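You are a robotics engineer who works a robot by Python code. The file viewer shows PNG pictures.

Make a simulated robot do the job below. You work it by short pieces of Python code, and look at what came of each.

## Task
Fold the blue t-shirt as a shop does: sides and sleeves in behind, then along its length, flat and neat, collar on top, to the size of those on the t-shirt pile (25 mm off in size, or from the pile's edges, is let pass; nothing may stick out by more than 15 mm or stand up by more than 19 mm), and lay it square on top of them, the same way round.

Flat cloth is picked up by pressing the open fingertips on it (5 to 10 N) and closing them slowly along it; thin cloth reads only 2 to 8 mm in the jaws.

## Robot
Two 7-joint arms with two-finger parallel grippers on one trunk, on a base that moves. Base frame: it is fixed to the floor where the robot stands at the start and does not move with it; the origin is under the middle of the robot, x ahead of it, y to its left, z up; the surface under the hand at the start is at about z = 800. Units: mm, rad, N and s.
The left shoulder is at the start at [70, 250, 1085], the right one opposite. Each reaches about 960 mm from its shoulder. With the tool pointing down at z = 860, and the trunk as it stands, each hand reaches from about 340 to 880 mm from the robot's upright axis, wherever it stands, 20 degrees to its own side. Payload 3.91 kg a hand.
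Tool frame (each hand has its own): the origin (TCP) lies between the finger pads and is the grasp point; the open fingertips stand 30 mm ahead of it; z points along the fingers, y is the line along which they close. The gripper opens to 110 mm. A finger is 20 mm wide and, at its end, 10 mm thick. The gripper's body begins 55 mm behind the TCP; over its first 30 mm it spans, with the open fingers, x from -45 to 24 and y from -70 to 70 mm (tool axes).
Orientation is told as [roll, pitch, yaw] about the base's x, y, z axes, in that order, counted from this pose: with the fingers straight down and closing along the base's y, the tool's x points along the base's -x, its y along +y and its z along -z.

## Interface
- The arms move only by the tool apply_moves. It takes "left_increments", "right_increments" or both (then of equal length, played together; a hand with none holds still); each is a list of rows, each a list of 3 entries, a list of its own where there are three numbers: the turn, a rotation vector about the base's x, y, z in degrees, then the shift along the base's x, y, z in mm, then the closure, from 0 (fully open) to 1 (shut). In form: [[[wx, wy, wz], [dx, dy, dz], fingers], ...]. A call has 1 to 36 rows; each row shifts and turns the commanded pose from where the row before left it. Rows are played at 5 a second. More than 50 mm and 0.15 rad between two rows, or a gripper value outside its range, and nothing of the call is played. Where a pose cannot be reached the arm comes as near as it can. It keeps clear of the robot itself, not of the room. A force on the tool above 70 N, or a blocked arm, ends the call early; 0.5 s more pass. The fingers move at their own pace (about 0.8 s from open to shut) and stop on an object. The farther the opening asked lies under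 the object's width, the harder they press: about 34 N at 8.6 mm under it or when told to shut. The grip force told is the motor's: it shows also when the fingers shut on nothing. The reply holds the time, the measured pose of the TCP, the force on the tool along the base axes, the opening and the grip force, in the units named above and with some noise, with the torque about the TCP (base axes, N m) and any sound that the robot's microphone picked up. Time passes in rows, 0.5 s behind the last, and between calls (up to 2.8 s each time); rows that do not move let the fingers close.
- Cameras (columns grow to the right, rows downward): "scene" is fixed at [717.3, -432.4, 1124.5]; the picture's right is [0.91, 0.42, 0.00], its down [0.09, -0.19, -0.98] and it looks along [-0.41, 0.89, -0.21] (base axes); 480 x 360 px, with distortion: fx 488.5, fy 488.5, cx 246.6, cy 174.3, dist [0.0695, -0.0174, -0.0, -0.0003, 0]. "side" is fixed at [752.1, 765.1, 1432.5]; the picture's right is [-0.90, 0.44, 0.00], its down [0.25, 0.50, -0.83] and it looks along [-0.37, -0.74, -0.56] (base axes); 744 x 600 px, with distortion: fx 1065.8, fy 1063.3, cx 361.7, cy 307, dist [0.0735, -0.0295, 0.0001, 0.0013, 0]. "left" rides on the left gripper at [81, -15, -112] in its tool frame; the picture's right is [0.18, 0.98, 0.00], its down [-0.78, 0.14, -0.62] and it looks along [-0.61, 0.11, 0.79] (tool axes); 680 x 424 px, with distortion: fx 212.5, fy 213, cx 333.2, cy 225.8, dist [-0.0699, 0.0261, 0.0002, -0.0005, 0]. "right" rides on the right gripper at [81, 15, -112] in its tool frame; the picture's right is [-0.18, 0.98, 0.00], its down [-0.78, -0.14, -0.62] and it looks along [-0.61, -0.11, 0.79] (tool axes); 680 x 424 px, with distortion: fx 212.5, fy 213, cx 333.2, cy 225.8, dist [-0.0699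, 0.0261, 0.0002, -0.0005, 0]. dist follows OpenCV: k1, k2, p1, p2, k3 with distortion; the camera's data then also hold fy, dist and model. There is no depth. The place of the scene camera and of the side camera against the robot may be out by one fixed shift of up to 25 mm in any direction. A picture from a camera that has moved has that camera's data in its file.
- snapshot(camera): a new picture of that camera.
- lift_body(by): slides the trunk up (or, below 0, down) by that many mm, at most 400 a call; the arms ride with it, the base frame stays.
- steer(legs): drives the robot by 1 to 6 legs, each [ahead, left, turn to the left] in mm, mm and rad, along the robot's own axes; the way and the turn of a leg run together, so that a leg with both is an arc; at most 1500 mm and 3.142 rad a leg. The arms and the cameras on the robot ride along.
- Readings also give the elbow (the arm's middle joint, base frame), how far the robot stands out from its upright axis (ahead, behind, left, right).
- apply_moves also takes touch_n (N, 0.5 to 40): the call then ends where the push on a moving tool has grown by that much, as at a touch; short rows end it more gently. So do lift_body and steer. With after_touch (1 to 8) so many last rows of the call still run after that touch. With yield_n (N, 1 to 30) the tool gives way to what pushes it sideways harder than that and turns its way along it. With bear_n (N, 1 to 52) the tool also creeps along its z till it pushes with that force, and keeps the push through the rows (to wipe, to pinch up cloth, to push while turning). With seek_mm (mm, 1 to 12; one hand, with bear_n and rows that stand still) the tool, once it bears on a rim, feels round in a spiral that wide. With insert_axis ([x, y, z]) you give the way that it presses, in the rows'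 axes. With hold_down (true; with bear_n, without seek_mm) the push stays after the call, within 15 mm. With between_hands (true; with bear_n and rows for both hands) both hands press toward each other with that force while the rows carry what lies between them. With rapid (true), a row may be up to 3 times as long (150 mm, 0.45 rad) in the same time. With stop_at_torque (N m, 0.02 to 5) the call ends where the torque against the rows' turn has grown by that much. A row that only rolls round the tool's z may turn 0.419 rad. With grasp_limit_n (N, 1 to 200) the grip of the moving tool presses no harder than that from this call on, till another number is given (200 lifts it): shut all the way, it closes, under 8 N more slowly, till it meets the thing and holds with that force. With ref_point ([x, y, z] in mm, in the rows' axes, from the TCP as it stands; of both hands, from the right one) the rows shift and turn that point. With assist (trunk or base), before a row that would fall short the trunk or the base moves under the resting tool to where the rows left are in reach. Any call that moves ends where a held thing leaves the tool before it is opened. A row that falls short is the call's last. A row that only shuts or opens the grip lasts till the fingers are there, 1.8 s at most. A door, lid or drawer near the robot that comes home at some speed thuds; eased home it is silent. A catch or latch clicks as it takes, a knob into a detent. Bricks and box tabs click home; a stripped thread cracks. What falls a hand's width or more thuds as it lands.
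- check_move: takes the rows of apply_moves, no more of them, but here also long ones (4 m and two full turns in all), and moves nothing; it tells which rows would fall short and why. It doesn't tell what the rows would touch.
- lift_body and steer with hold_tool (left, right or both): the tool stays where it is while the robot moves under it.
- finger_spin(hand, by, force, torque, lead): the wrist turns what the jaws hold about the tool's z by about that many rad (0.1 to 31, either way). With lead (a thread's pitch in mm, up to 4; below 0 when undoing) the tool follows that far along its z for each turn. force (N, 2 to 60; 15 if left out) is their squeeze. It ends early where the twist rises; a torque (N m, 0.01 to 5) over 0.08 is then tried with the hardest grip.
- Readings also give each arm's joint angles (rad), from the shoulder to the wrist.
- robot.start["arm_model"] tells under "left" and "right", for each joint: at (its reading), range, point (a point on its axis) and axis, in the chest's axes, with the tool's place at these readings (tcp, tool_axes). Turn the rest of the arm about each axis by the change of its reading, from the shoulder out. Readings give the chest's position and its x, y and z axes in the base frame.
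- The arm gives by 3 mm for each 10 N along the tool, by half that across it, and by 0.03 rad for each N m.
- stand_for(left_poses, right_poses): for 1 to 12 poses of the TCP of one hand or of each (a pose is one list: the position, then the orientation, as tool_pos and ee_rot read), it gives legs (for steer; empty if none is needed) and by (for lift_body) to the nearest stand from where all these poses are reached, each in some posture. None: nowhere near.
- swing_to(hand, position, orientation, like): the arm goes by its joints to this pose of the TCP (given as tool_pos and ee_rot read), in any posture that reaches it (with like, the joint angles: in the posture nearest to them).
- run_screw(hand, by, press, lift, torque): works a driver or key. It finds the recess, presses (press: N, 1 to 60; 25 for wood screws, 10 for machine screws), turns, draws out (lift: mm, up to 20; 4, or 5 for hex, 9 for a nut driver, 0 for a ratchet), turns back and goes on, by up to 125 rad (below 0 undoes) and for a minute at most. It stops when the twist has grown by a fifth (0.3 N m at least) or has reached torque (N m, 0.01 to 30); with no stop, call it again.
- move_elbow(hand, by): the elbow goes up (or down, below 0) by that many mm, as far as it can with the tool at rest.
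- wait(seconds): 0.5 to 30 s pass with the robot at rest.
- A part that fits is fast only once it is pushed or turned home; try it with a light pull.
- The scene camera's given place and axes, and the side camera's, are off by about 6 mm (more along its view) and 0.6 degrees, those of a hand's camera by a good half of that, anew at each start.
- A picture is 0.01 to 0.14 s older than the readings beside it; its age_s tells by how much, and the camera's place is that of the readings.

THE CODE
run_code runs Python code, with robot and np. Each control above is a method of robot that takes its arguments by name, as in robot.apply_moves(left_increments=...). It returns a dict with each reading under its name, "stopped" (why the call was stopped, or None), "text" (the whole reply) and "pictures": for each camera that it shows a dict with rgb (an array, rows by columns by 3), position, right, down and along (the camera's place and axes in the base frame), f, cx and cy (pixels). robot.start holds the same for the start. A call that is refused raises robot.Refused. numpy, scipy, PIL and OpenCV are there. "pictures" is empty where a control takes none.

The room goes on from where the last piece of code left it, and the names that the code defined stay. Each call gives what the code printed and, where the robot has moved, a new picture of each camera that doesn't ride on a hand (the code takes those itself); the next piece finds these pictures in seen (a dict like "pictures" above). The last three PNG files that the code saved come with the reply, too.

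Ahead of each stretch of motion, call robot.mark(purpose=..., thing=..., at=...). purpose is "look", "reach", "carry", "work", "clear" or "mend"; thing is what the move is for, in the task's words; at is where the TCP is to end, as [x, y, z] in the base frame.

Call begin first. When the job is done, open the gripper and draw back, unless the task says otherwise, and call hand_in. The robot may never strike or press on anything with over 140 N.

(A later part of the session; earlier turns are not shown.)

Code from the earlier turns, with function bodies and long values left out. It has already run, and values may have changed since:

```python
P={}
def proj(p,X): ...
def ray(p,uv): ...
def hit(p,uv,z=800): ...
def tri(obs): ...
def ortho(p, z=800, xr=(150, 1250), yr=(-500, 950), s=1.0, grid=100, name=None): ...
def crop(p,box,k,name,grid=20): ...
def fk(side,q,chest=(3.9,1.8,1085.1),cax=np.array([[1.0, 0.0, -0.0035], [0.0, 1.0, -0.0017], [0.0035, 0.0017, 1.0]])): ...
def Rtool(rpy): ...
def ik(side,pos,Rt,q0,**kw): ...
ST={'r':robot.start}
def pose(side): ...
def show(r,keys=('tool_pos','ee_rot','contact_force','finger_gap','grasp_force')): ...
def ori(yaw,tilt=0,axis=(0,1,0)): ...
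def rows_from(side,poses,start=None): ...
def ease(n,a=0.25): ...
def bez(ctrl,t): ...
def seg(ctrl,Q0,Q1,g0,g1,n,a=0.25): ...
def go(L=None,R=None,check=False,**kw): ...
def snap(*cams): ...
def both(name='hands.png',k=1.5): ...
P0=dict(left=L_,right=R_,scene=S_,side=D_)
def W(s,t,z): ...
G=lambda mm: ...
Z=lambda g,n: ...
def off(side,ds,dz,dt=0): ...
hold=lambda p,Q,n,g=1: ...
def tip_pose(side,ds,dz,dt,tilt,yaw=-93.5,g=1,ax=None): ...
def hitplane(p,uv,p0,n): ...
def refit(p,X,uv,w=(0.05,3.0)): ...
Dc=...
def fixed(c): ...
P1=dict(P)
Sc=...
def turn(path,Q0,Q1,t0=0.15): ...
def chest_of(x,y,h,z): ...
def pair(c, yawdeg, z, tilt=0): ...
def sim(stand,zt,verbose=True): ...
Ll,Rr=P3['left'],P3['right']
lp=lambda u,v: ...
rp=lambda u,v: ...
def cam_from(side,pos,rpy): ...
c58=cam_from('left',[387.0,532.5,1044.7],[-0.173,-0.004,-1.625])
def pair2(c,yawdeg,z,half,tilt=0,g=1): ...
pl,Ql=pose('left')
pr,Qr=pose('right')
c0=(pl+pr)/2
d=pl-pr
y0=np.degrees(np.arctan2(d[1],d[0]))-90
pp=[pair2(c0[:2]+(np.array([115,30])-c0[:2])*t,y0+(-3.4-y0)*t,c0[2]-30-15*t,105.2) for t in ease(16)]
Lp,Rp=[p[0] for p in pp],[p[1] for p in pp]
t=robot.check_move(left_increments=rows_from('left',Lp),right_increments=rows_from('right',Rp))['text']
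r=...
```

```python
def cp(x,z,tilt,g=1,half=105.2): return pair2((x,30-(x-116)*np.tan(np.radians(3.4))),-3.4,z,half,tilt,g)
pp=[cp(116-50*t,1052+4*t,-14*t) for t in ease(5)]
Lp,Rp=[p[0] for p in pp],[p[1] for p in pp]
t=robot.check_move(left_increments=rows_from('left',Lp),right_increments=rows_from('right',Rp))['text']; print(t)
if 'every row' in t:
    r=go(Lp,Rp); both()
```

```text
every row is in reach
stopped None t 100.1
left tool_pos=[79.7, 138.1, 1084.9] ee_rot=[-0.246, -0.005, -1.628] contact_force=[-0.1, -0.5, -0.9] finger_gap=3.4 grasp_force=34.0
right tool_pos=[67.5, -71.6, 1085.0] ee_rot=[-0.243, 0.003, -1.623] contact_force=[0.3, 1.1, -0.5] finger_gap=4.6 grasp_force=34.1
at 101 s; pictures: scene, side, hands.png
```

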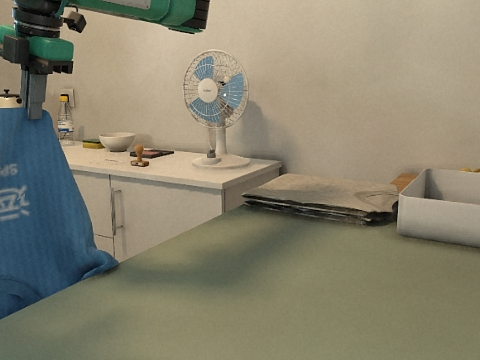

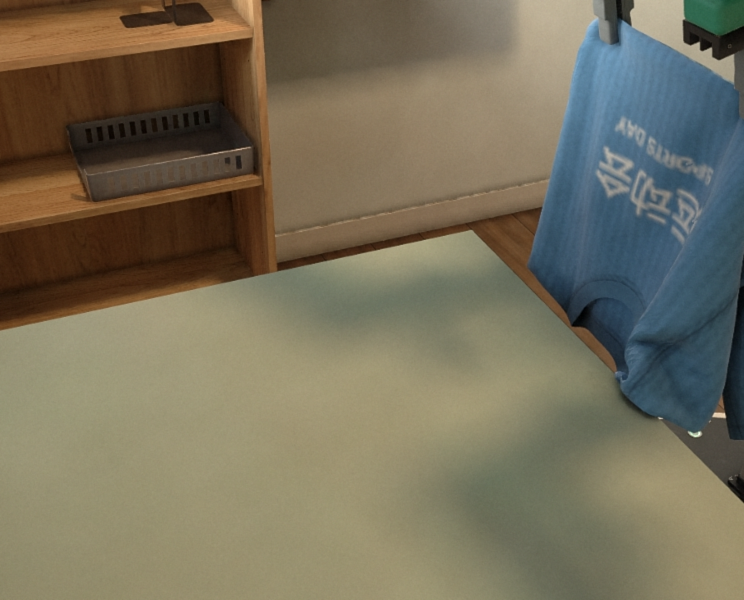

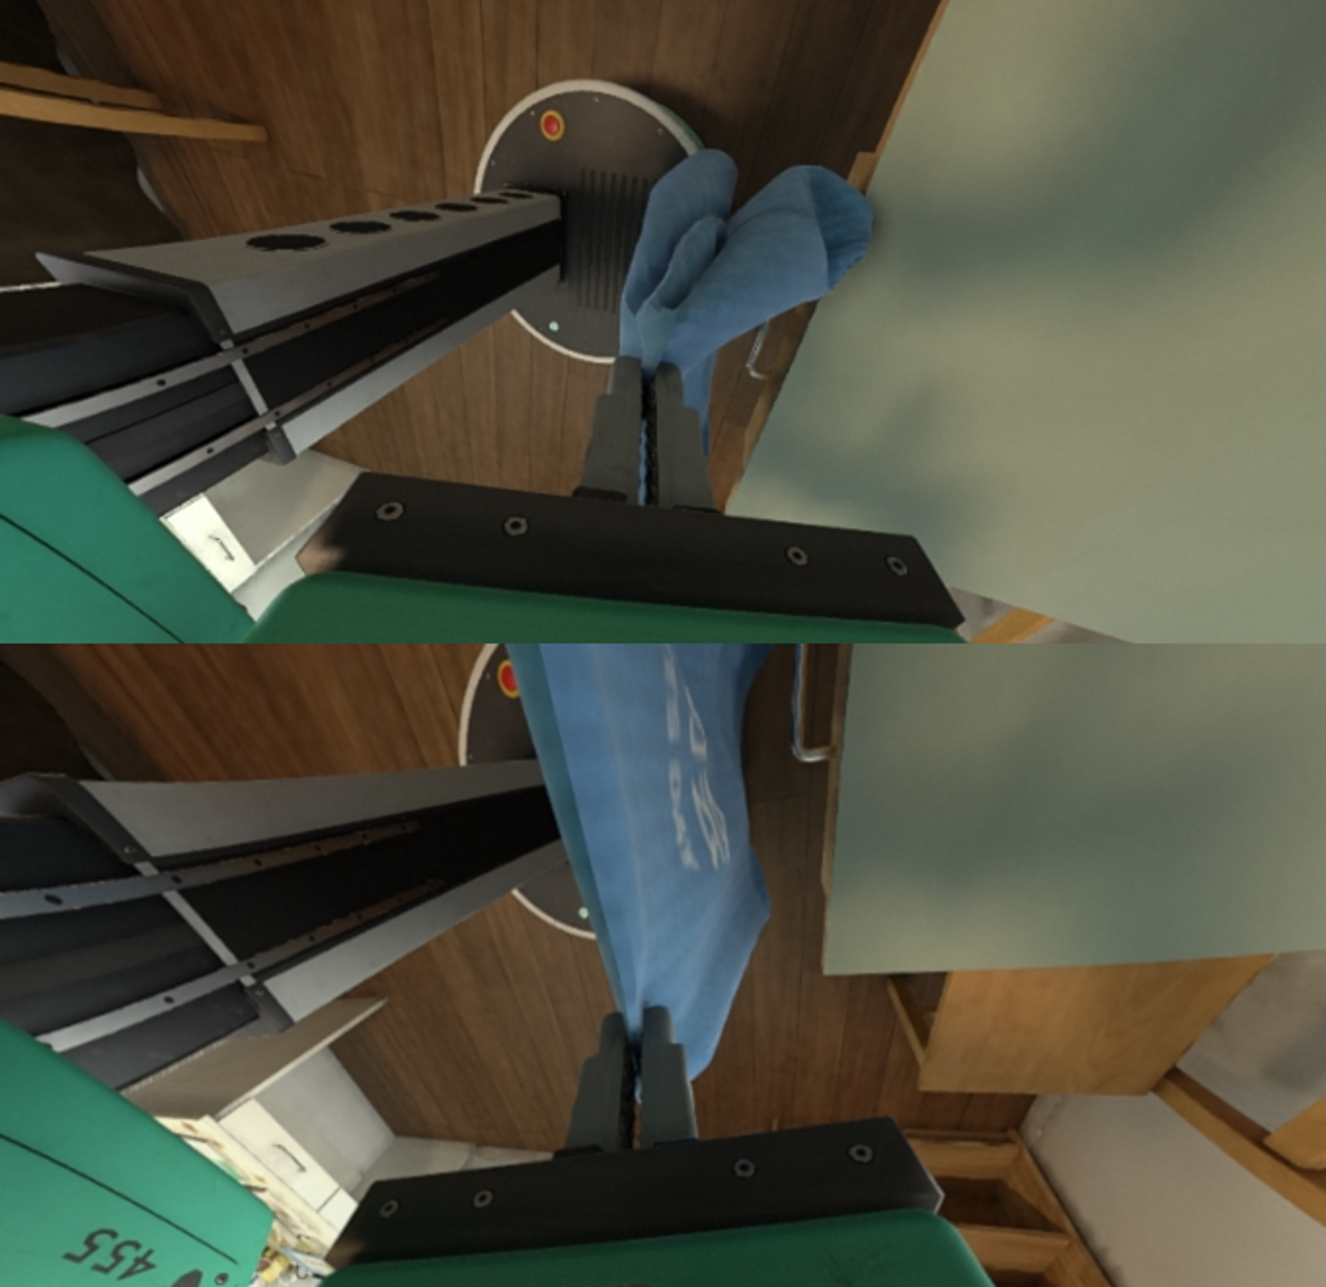

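```python
print('handle',hit(P['right'],(808/1.95,(755-643)/1.95),740),hit(P['left'],(752/1.95,373/1.95),740))
print(tri([(P['right'],(808/1.95,(755-643)/1.95)),(P['left'],(752/1.95,373/1.95))]))
pp=[cp(66-42*t,1056+16*t,-14-11*t) for t in ease(4)]
Lp,Rp=[p[0] for p in pp],[p[1] for p in pp]
t=robot.check_move(left_increments=rows_from('left',Lp),right_increments=rows_from('right',Rp))['text']; print(t)
if 'every row' in t:
    r=go(Lp,Rp); both()
```

```text
handle [137.04  -6.12 740.  ] [135.71   2.31 740.  ]
(array([137.69,  -6.68, 721.  ]), [np.float64(0.37399482374720805), np.float64(0.37399482374721205)])
every row is in reach
stopped None t 103.7
left tool_pos=[42.9, 139.2, 1098.8] ee_rot=[-0.438, 0.007, -1.63] contact_force=[-0.3, -0.3, -0.8] finger_gap=3.4 grasp_force=34.5
right tool_pos=[30.7, -70.6, 1099.0] ee_rot=[-0.44, -0.004, -1.637] contact_force=[0.5, 0.9, -0.6] finger_gap=4.6 grasp_force=33.6
at 105 s; pictures: scene, side, hands.png
```

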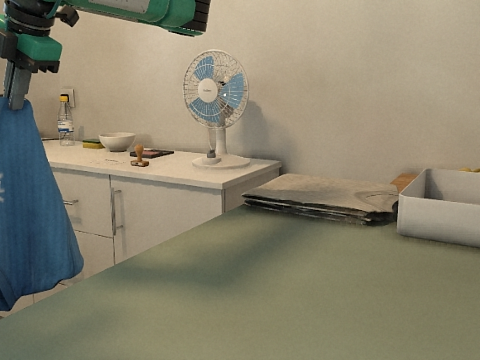

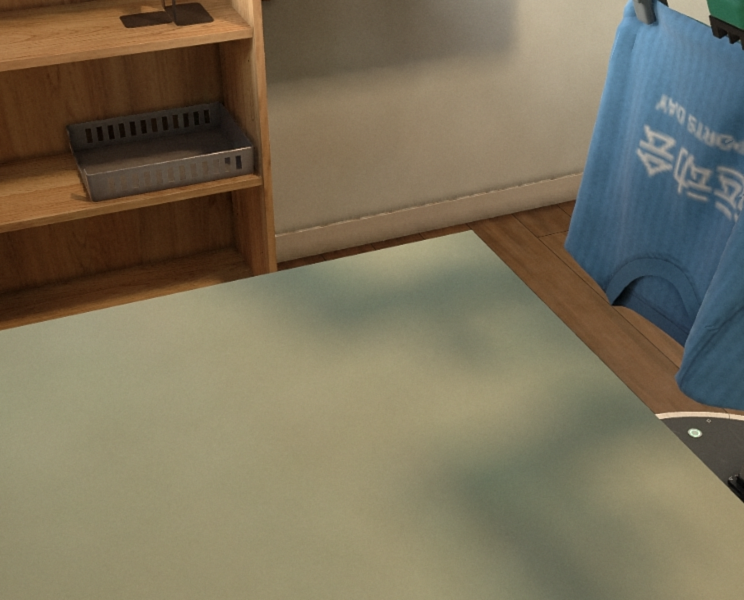

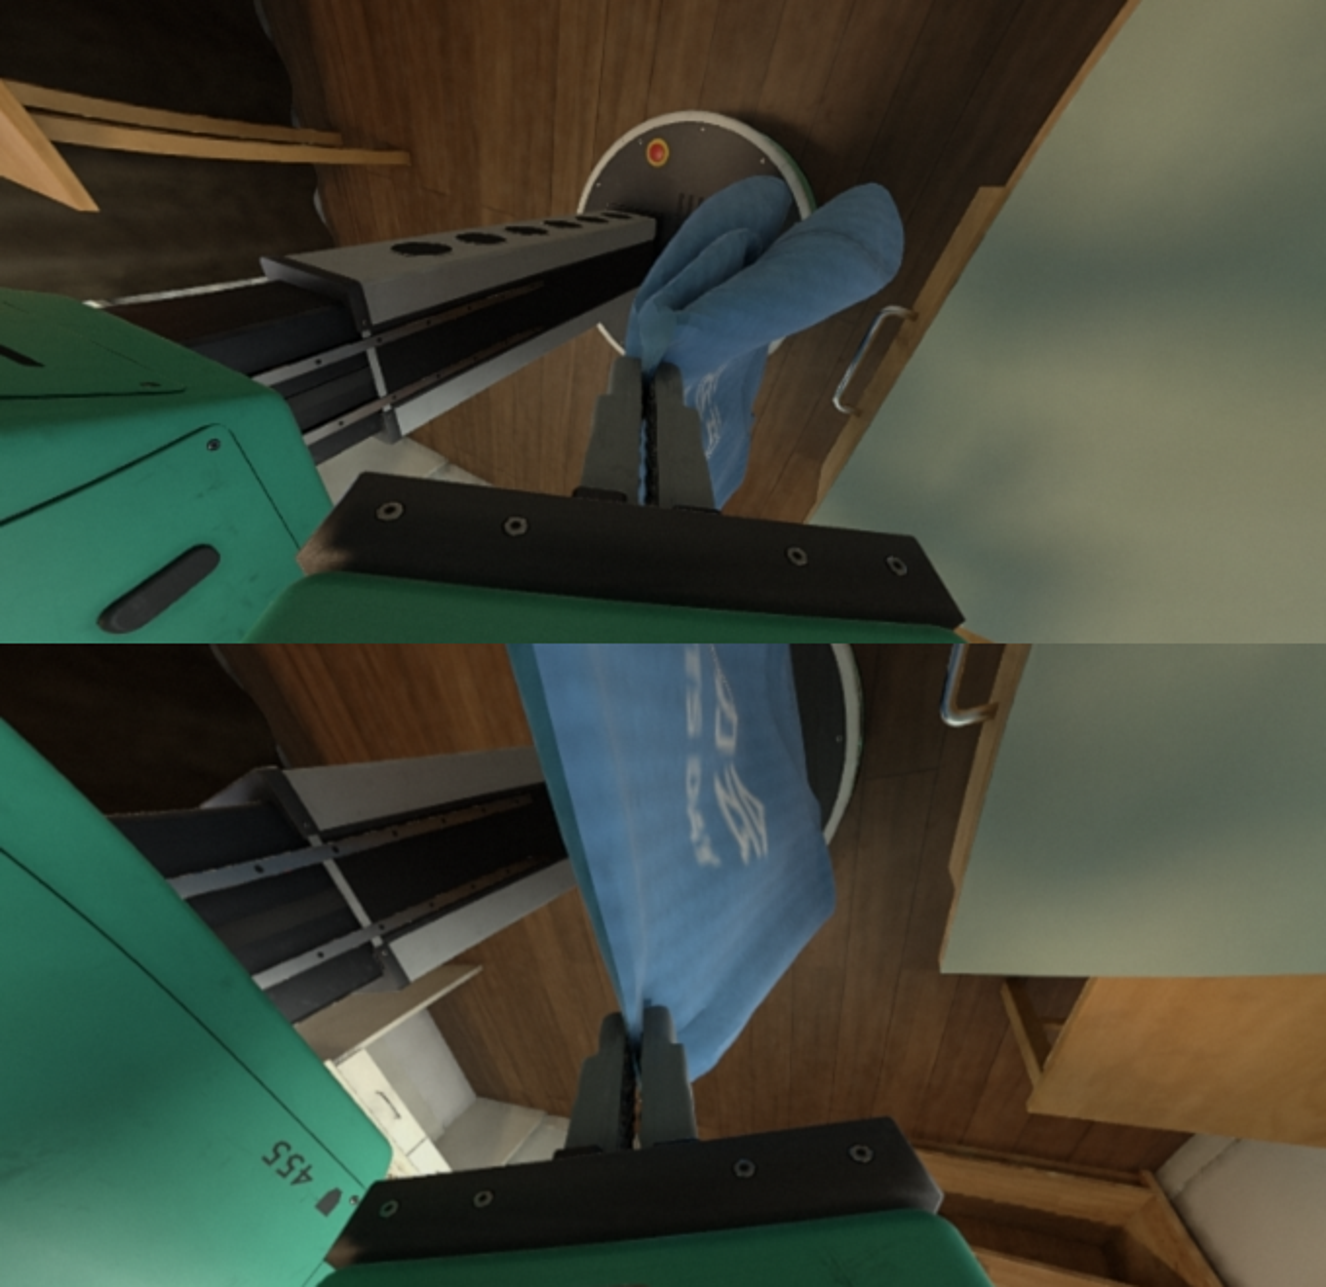

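```python
key=[(36,1067,-22),(62,1057,-17),(96,1048,-11),(133,1042,-6),(170,1040,-3),(202,1034,-3),(232,1009,-4),(260,982,-5),(288,954,-6),(316,926,-8),(343,899,-9),(368,874,-11),(390,853,-12),(408,837,-13),(421,827,-14),(428,822,-14)]
pp=[cp(*k) for k in key]; Lp,Rp=[p[0] for p in pp],[p[1] for p in pp]
t=robot.check_move(left_increments=rows_from('left',Lp),right_increments=rows_from('right',Rp))['text']; print(t)
if 'every row' in t:
    robot.mark(purpose='mend',thing='blue t-shirt, lay it face down to redo the slipped sides',at=Lp[-1][0].tolist())
    r=go(Lp,Rp); both()
```

```text
every row is in reach
stopped None t 110.4
left tool_pos=[440.9, 115.7, 851.3] ee_rot=[-0.245, 0.002, -1.634] contact_force=[-1.1, -0.5, 0.1] finger_gap=3.4 grasp_force=33.9
right tool_pos=[428.4, -94.5, 850.7] ee_rot=[-0.244, 0.002, -1.627] contact_force=[-0.8, 0.8, 0.3] finger_gap=4.6 grasp_force=33.8
at 112 s; pictures: scene, side, hands.png
```

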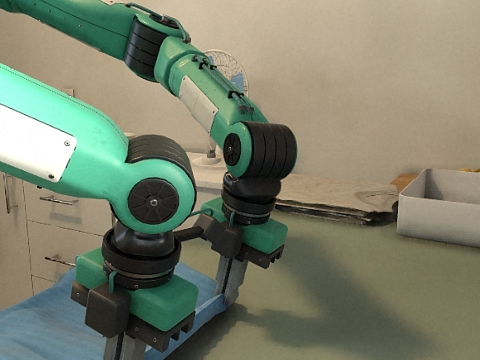

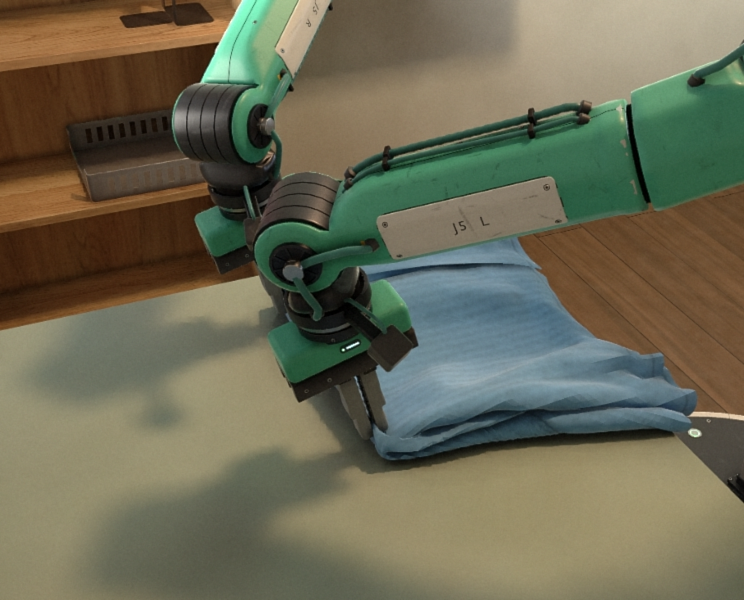

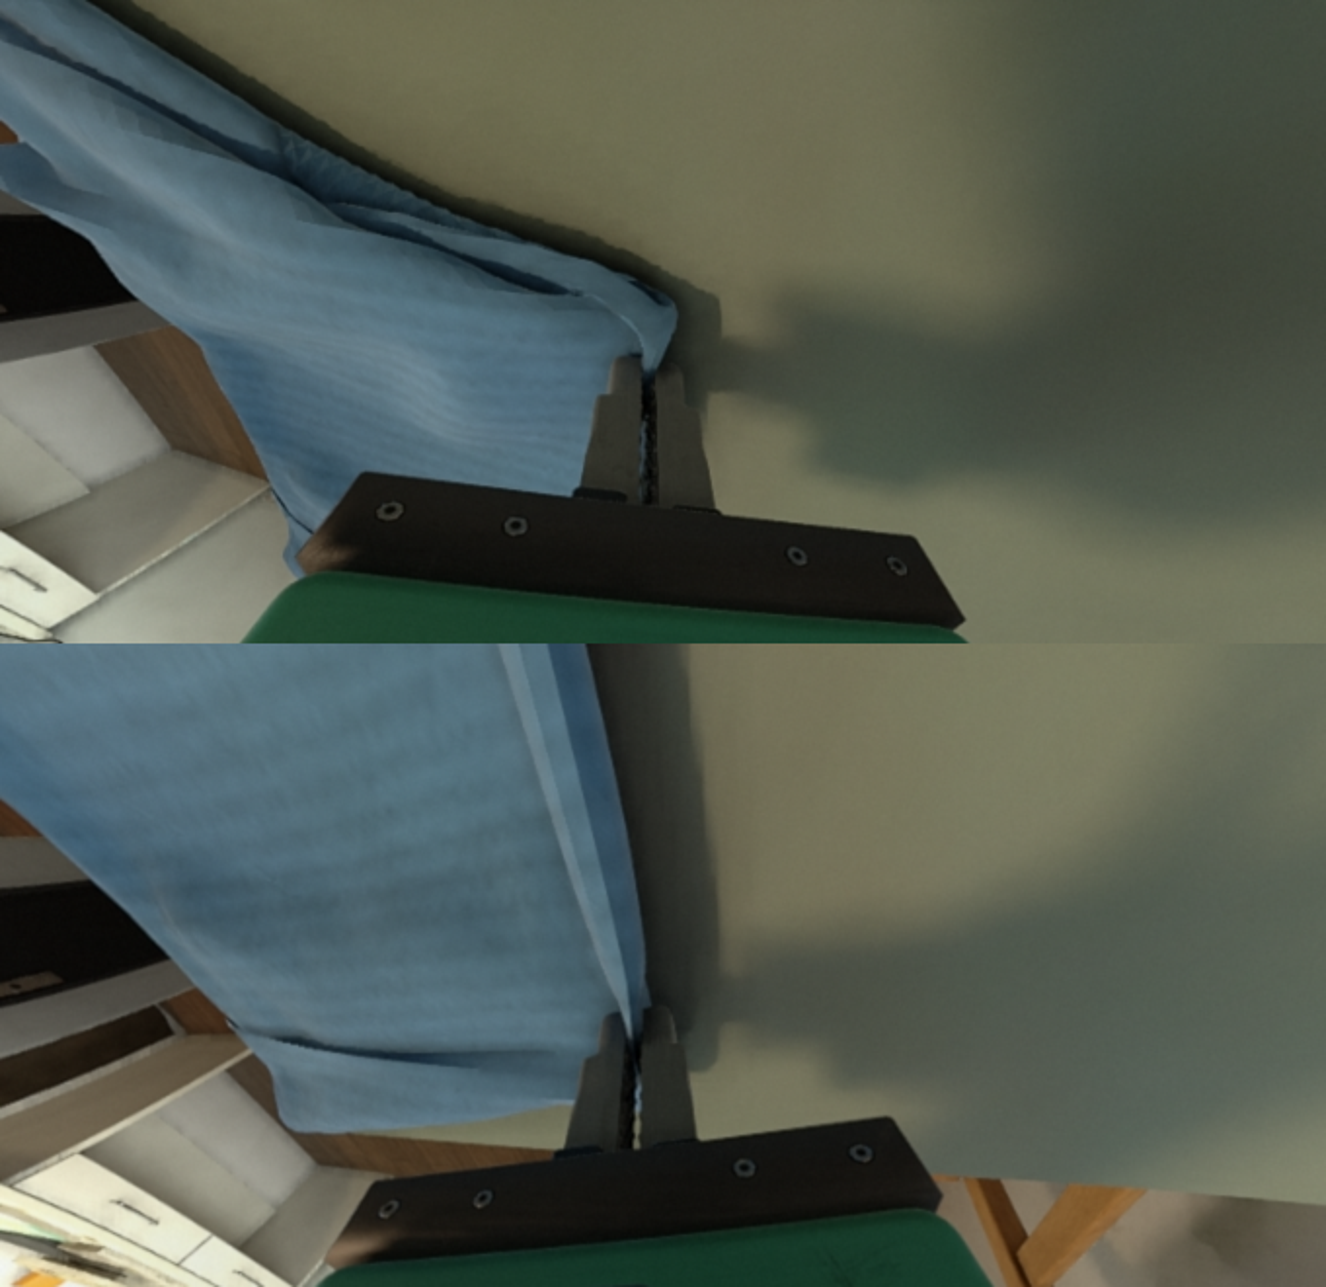

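```python
rel=[(428,822,-14,G(16)),(429,823,-14,G(28)),(432,830,-14,G(34)),(435,848,-12,G(38))]
pp=[cp(x,z,tl,g) for x,z,tl,g in rel]; Lp,Rp=[p[0] for p in pp],[p[1] for p in pp]
Qc=ori(-183.4)
tl=np.array([185,165,950.]);tr=np.array([168,-100,950.])
L2=seg([Lp[-1][0],Lp[-1][0]+[0,0,80],tl+[90,0,30],tl],Qc,Qc,G(38),G(50),15,0.2)
R2=seg([Rp[-1][0],Rp[-1][0]+[0,0,80],tr+[90,0,30],tr],Qc,Qc,G(38),G(50),15,0.2)
Lp+=turn(L2,Lp[-1][1],Qc,0.07); Rp+=turn(R2,Rp[-1][1],Qc,0.07)
t=robot.check_move(left_increments=rows_from('left',Lp),right_increments=rows_from('right',Rp))['text']; print(t)
if 'every row' in t:
    robot.mark(purpose='mend',thing='blue t-shirt, hem corners',at=[170,165,855])
    r=go(Lp,Rp); both()
    ortho(P['left'],z=825,xr=(60,330),yr=(-200,300),s=2.8,grid=50,name='a.png')
    ortho(P['right'],z=825,xr=(60,330),yr=(-200,300),s=2.8,grid=50,name='b.png')
```

```text
every row is in reach
stopped None t 116.2
left tool_pos=[185.1, 165.1, 950.4] ee_rot=[0.009, -0.005, 3.082] contact_force=[-0.2, 0.3, 0.1] finger_gap=50.2 grasp_force=0.1
right tool_pos=[167.5, -99.2, 950.5] ee_rot=[0.003, 0.001, 3.082] contact_force=[0.4, 0.3, 0.2] finger_gap=49.8 grasp_force=0.0
at 116 s; pictures: scene, side, hands.png, a.png, b.png
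```

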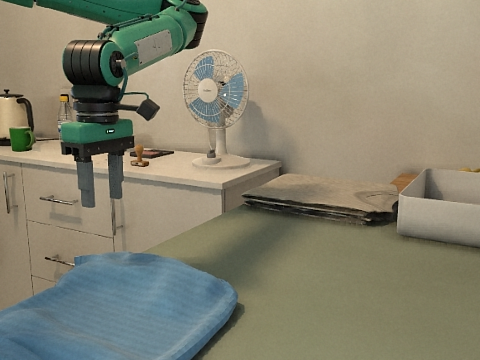

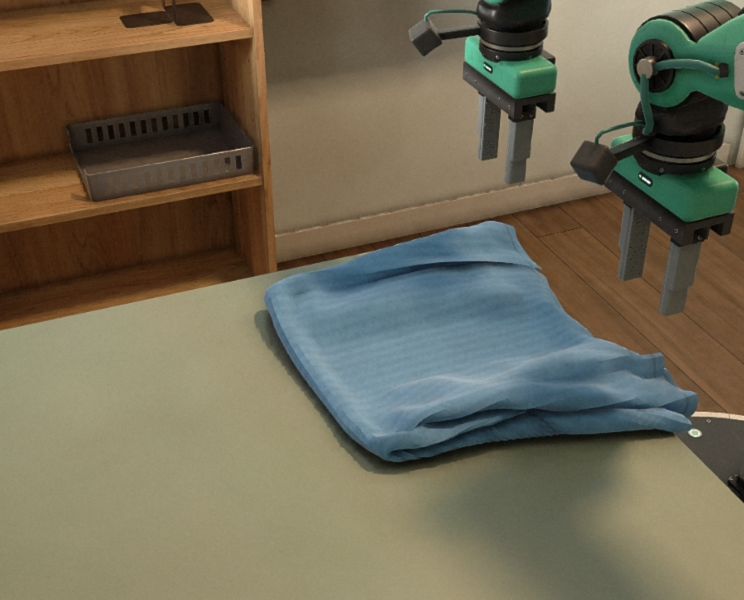

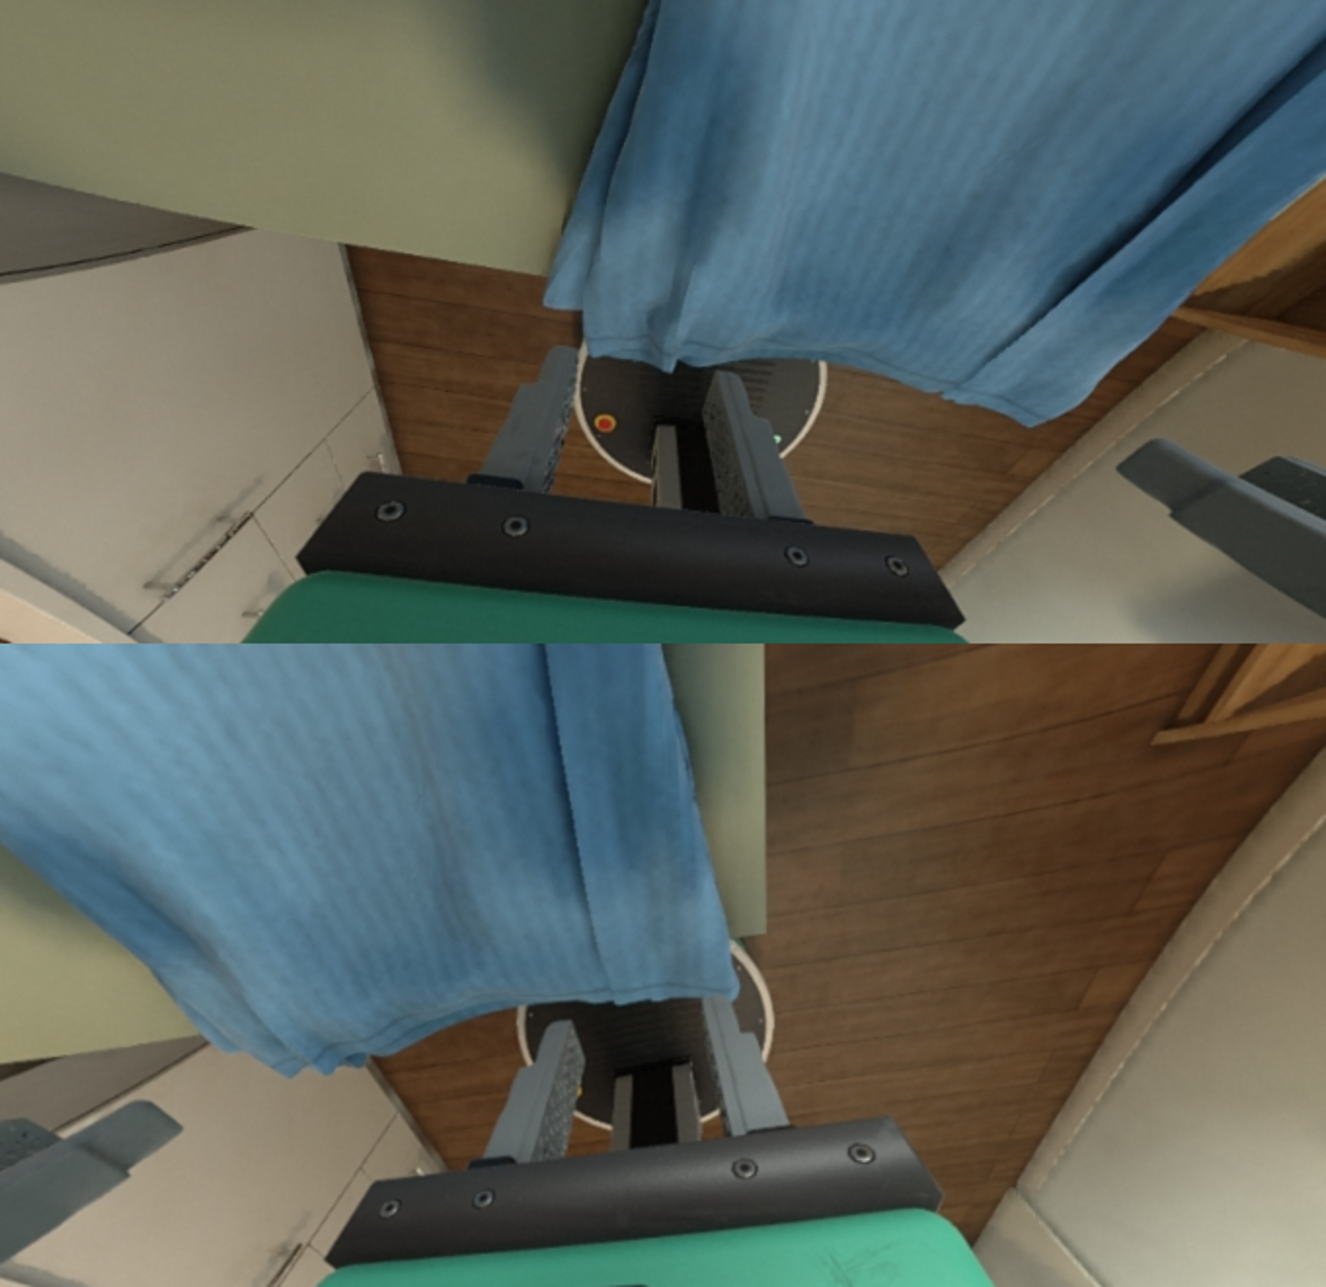

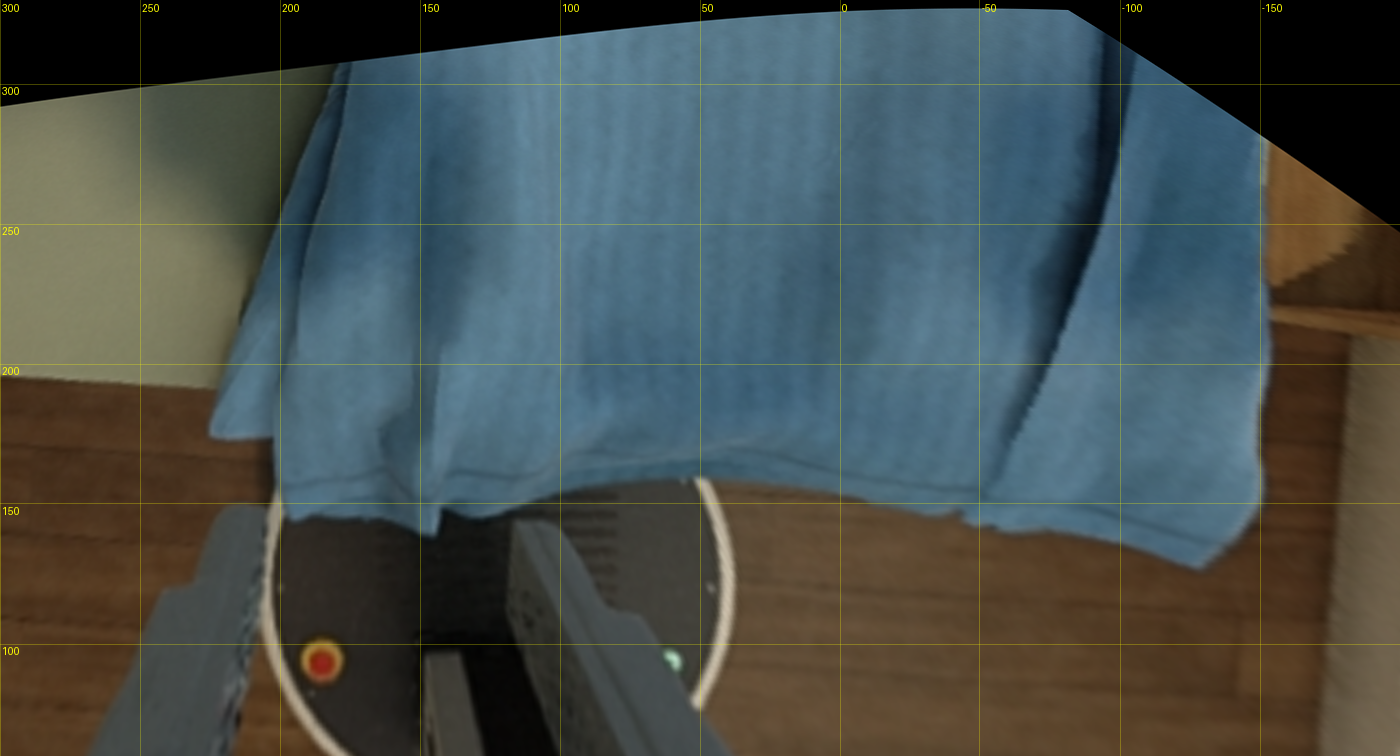

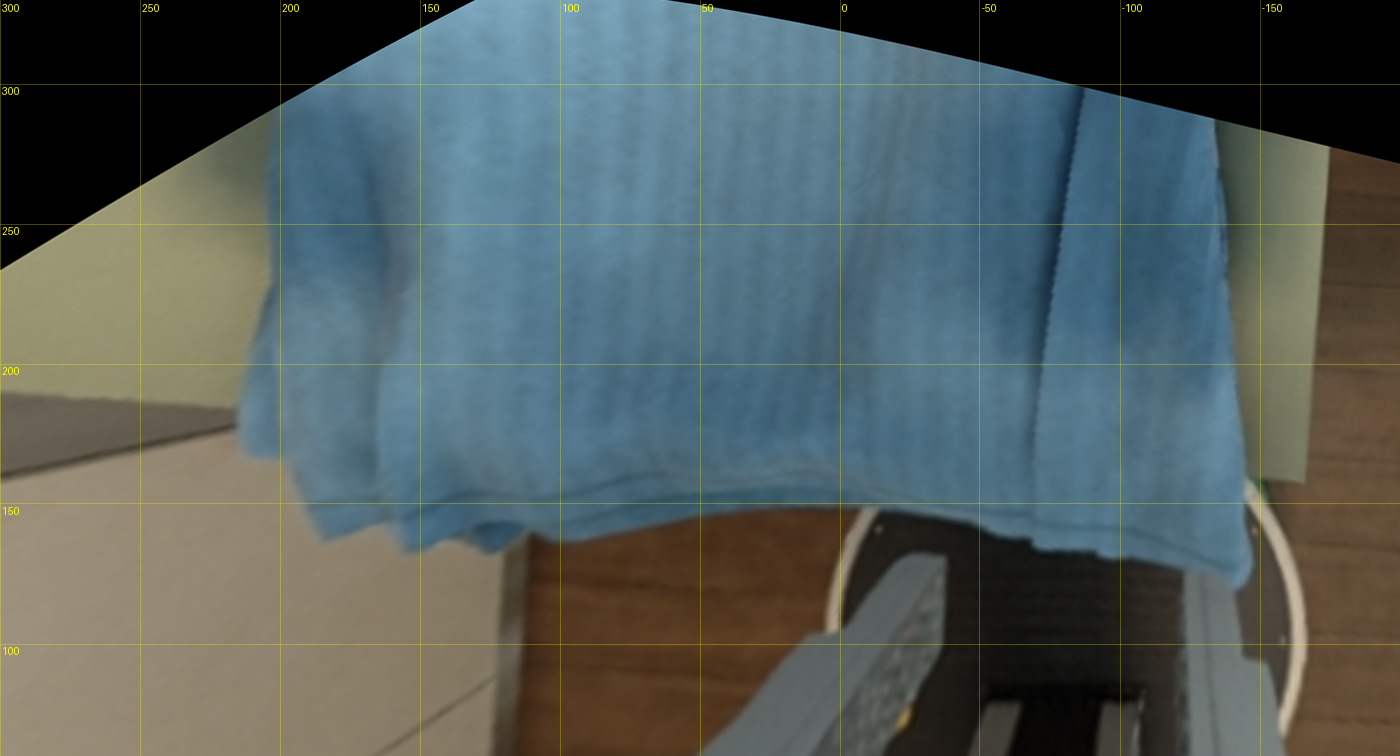

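```python
snap('scene','side'); P4=dict(P)
lp=lambda u,v:(P4['left'],(u/1.95,v/1.95)); rp=lambda u,v:(P4['right'],(u/1.95,(v-643)/1.95))
print('L corner',tri([lp(590,355),rp(291,1077),(Dc,(697,396))]))
print('L ridge',tri([lp(672,373),rp(333,1071),(Dc,(662,354))]))
print('L low',tri([lp(545,305),rp(225,1052),(Dc,(690,428))]))
print('R corner',tri([lp(1033,427),rp(735,998)]))
print('R pleat',tri([lp(943,398),rp(615,1005),(Dc,(545,273))]))
print('R pleat mid',tri([lp(1085,290),rp(580,860)]))
print('crest L',tri([(Sc,(236,293)),(Dc,(384,447))]))
crop(P['side'],(440,200,720,450),5,'a.png',grid=0)
crop(P['scene'],(0,230,250,360),5,'b.png',grid=0)
crop(P['left'],(260,100,600,240),4,'c.png',grid=0)
```

```text
L corner (array([136.32, 195.85, 813.42]), [np.float64(3.225445402848159), np.float64(4.411918144271856), np.float64(2.5472524846818043)])
L ridge (array([137.61, 143.37, 827.26]), [np.float64(1.8653812302595827), np.float64(2.5377591359267666), np.float64(0.9921885793277283)])
L low (array([168.52, 225.73, 812.62]), [np.float64(1.2376104137395318), np.float64(5.2016342438828325), np.float64(4.547815368001892)])
R corner (array([ 118.74, -144.7 ,  816.14]), [np.float64(2.7950595971680867), np.float64(2.7950595971681476)])
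R pleat (array([126.44, -64.83, 801.73]), [np.float64(5.58291023217978), np.float64(3.6762728900590003), np.float64(4.062357914199753)])
R pleat mid (array([222.98, -77.39, 837.22]), [np.float64(2.9839643793645263), np.float64(2.983964379364604)])
crest L (array([435.31, 137.8 , 822.22]), [np.float64(0.8271020989659001), np.float64(0.8271020989657596)])
at 116 s; pictures: a.png, b.png, c.png
```

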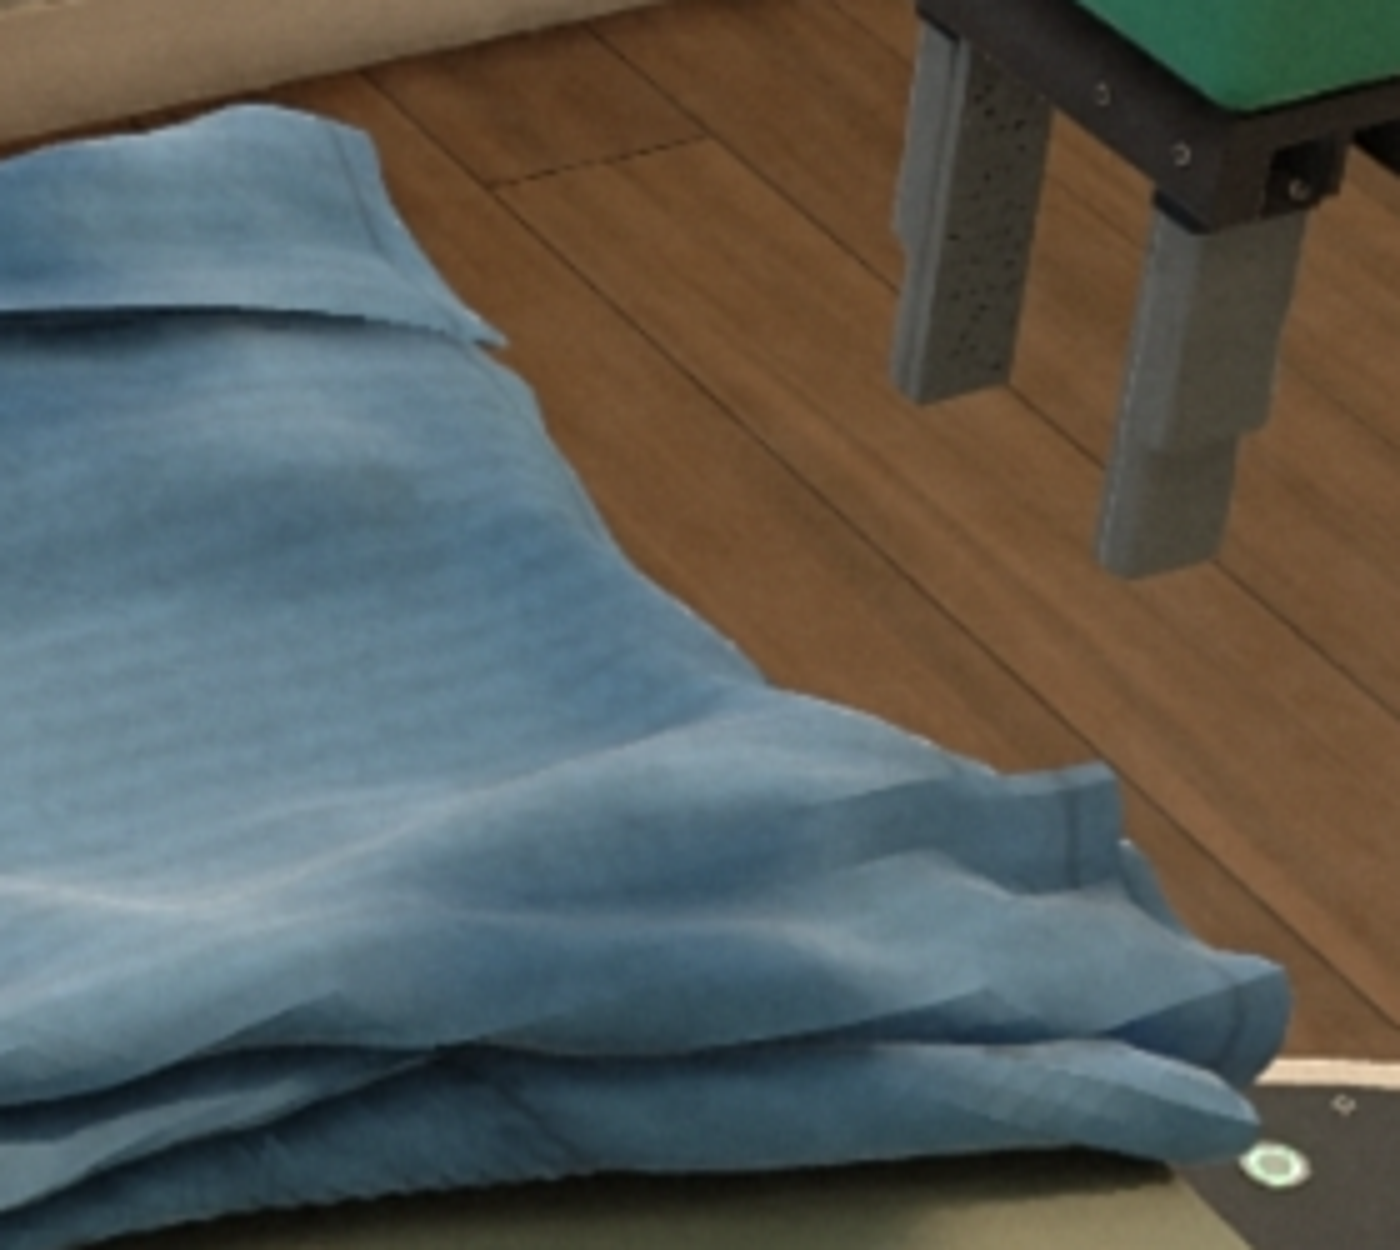

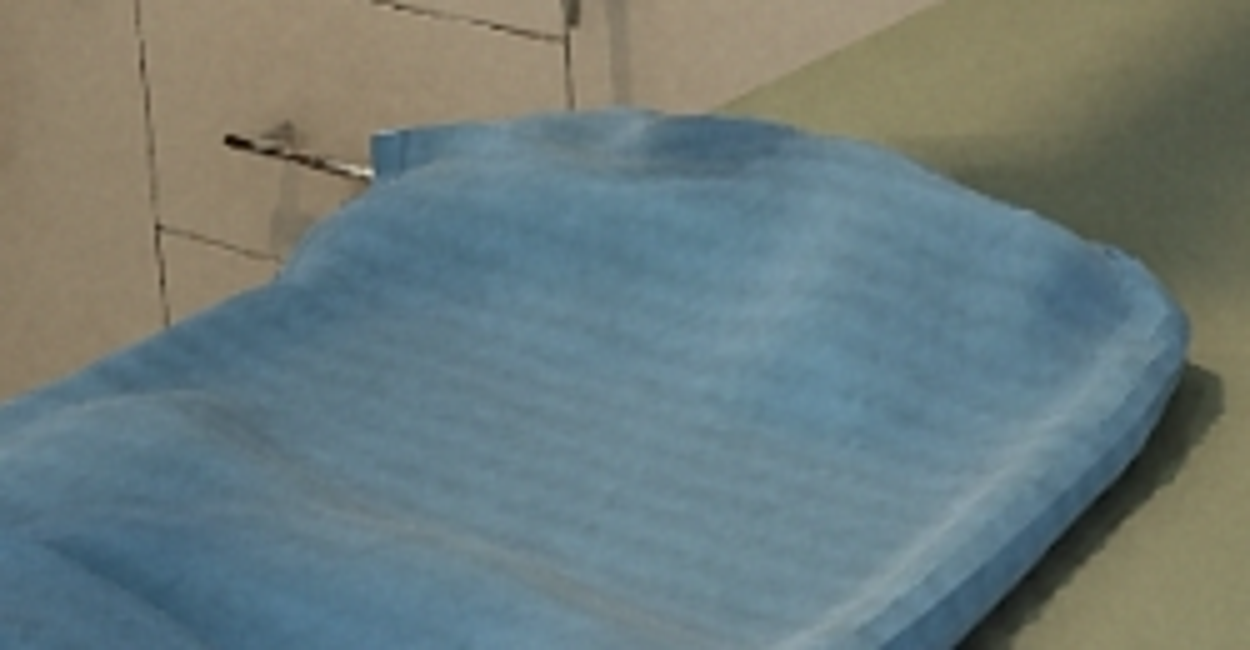

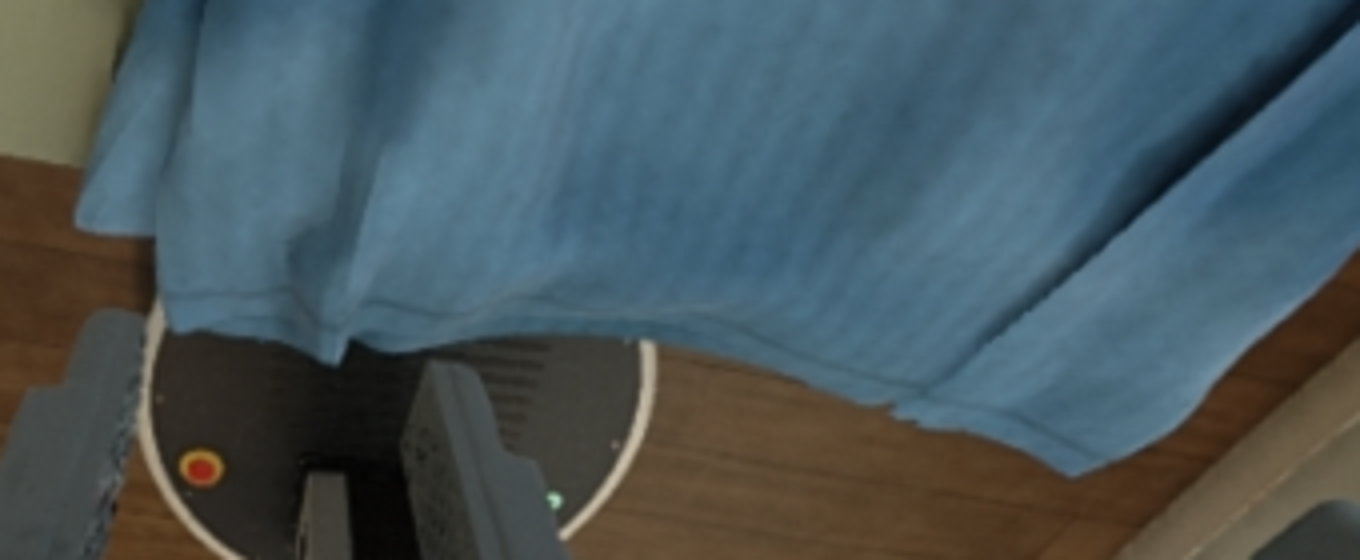

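```python
pl,Ql=pose('left');pr,Qr=pose('right')
tl,tr=np.array([151,168,833.]),np.array([134,-127,832.])
robot.mark(purpose='mend',thing='blue t-shirt, hem corners',at=tl.tolist())
Lp=seg([pl,tl+[0,0,70],tl],Ql,Qc,G(76),G(76),7); Rp=seg([pr,tr+[0,0,70],tr],Qr,Qc,G(60),G(60),7)
r=go(Lp,Rp); both()
```

```text
stopped None t 118.1
left tool_pos=[150.5, 168.4, 832.0] ee_rot=[-0.007, 0.0, 3.082] contact_force=[-0.7, -0.5, 0.2] finger_gap=76.4 grasp_force=0.1
right tool_pos=[133.9, -127.9, 832.4] ee_rot=[0.003, 0.0, 3.08] contact_force=[0.2, 0.1, 0.8] finger_gap=59.7 grasp_force=0.0
at 118 s; pictures: scene, side, hands.png
```

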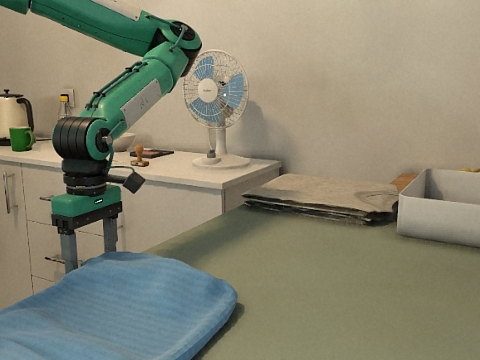

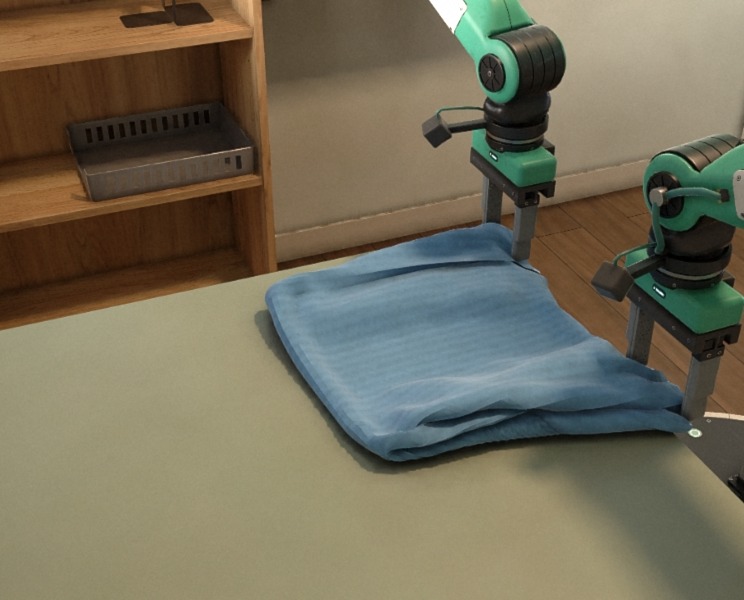

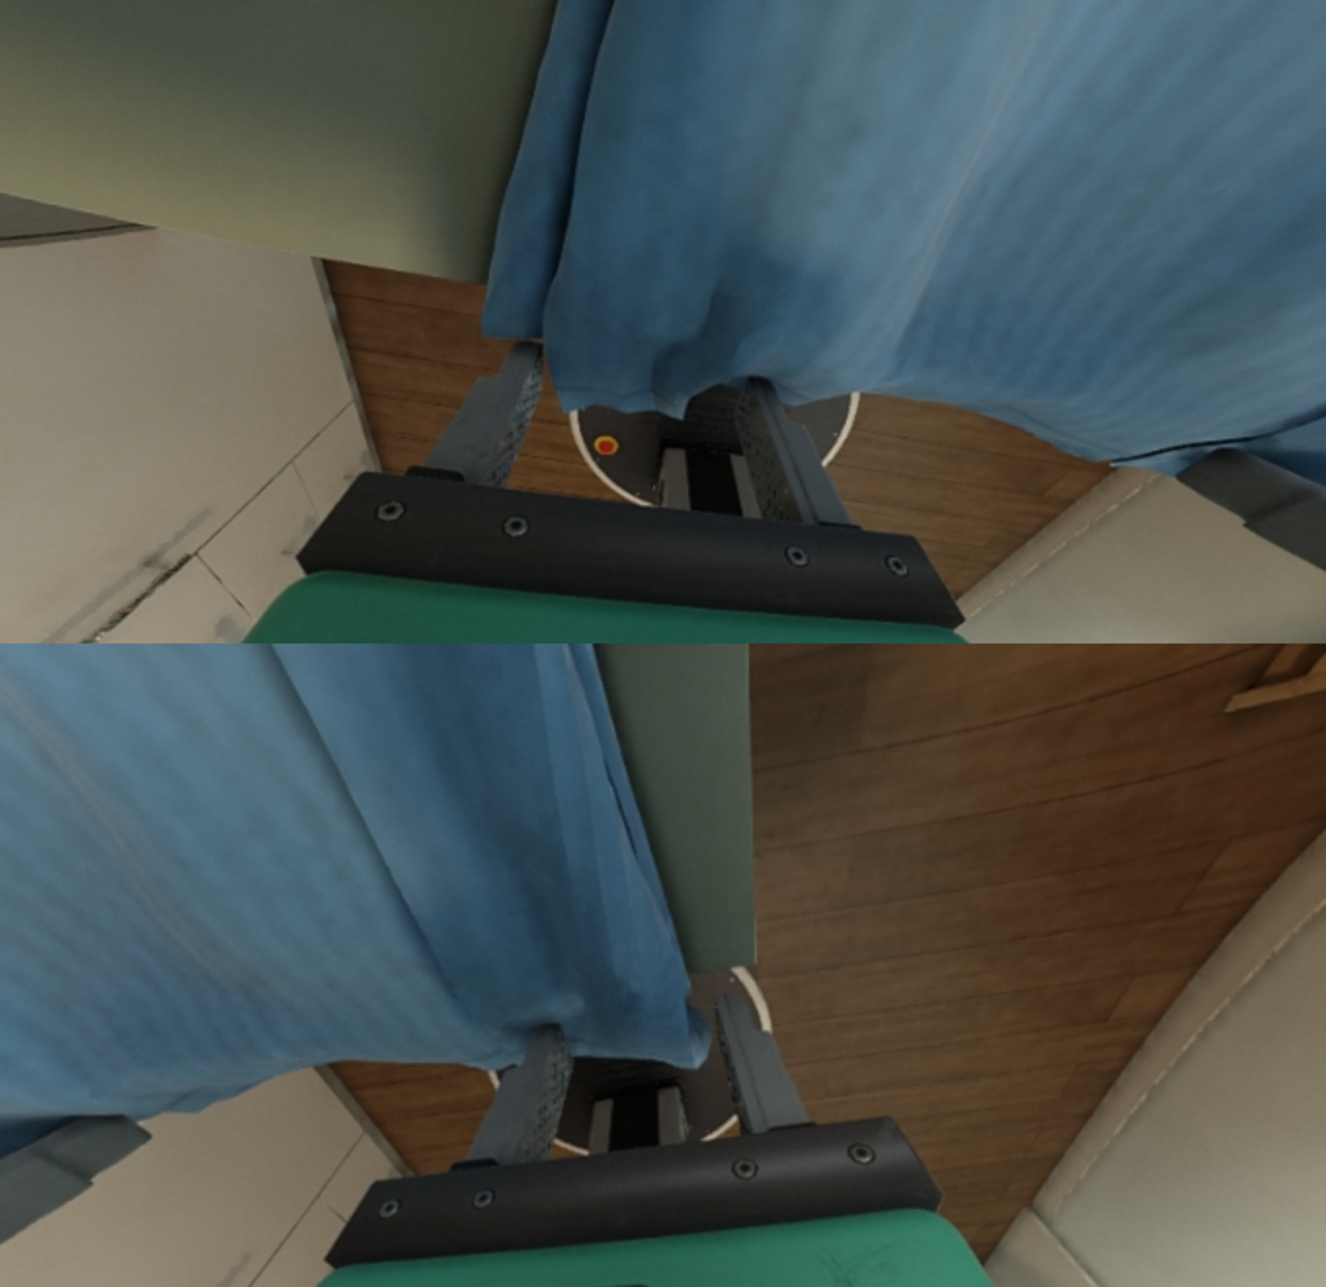

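```python
snap('scene','side'); P4=dict(P)
crop(P['side'],(600,320,744,450),8,'a.png',grid=20)
crop(P['side'],(450,180,570,300),8,'b.png',grid=20)
crop(P['right'],(240,150,400,250),8,'c.png',grid=20)
```

```text
at 118 s; pictures: a.png, b.png, c.png
```

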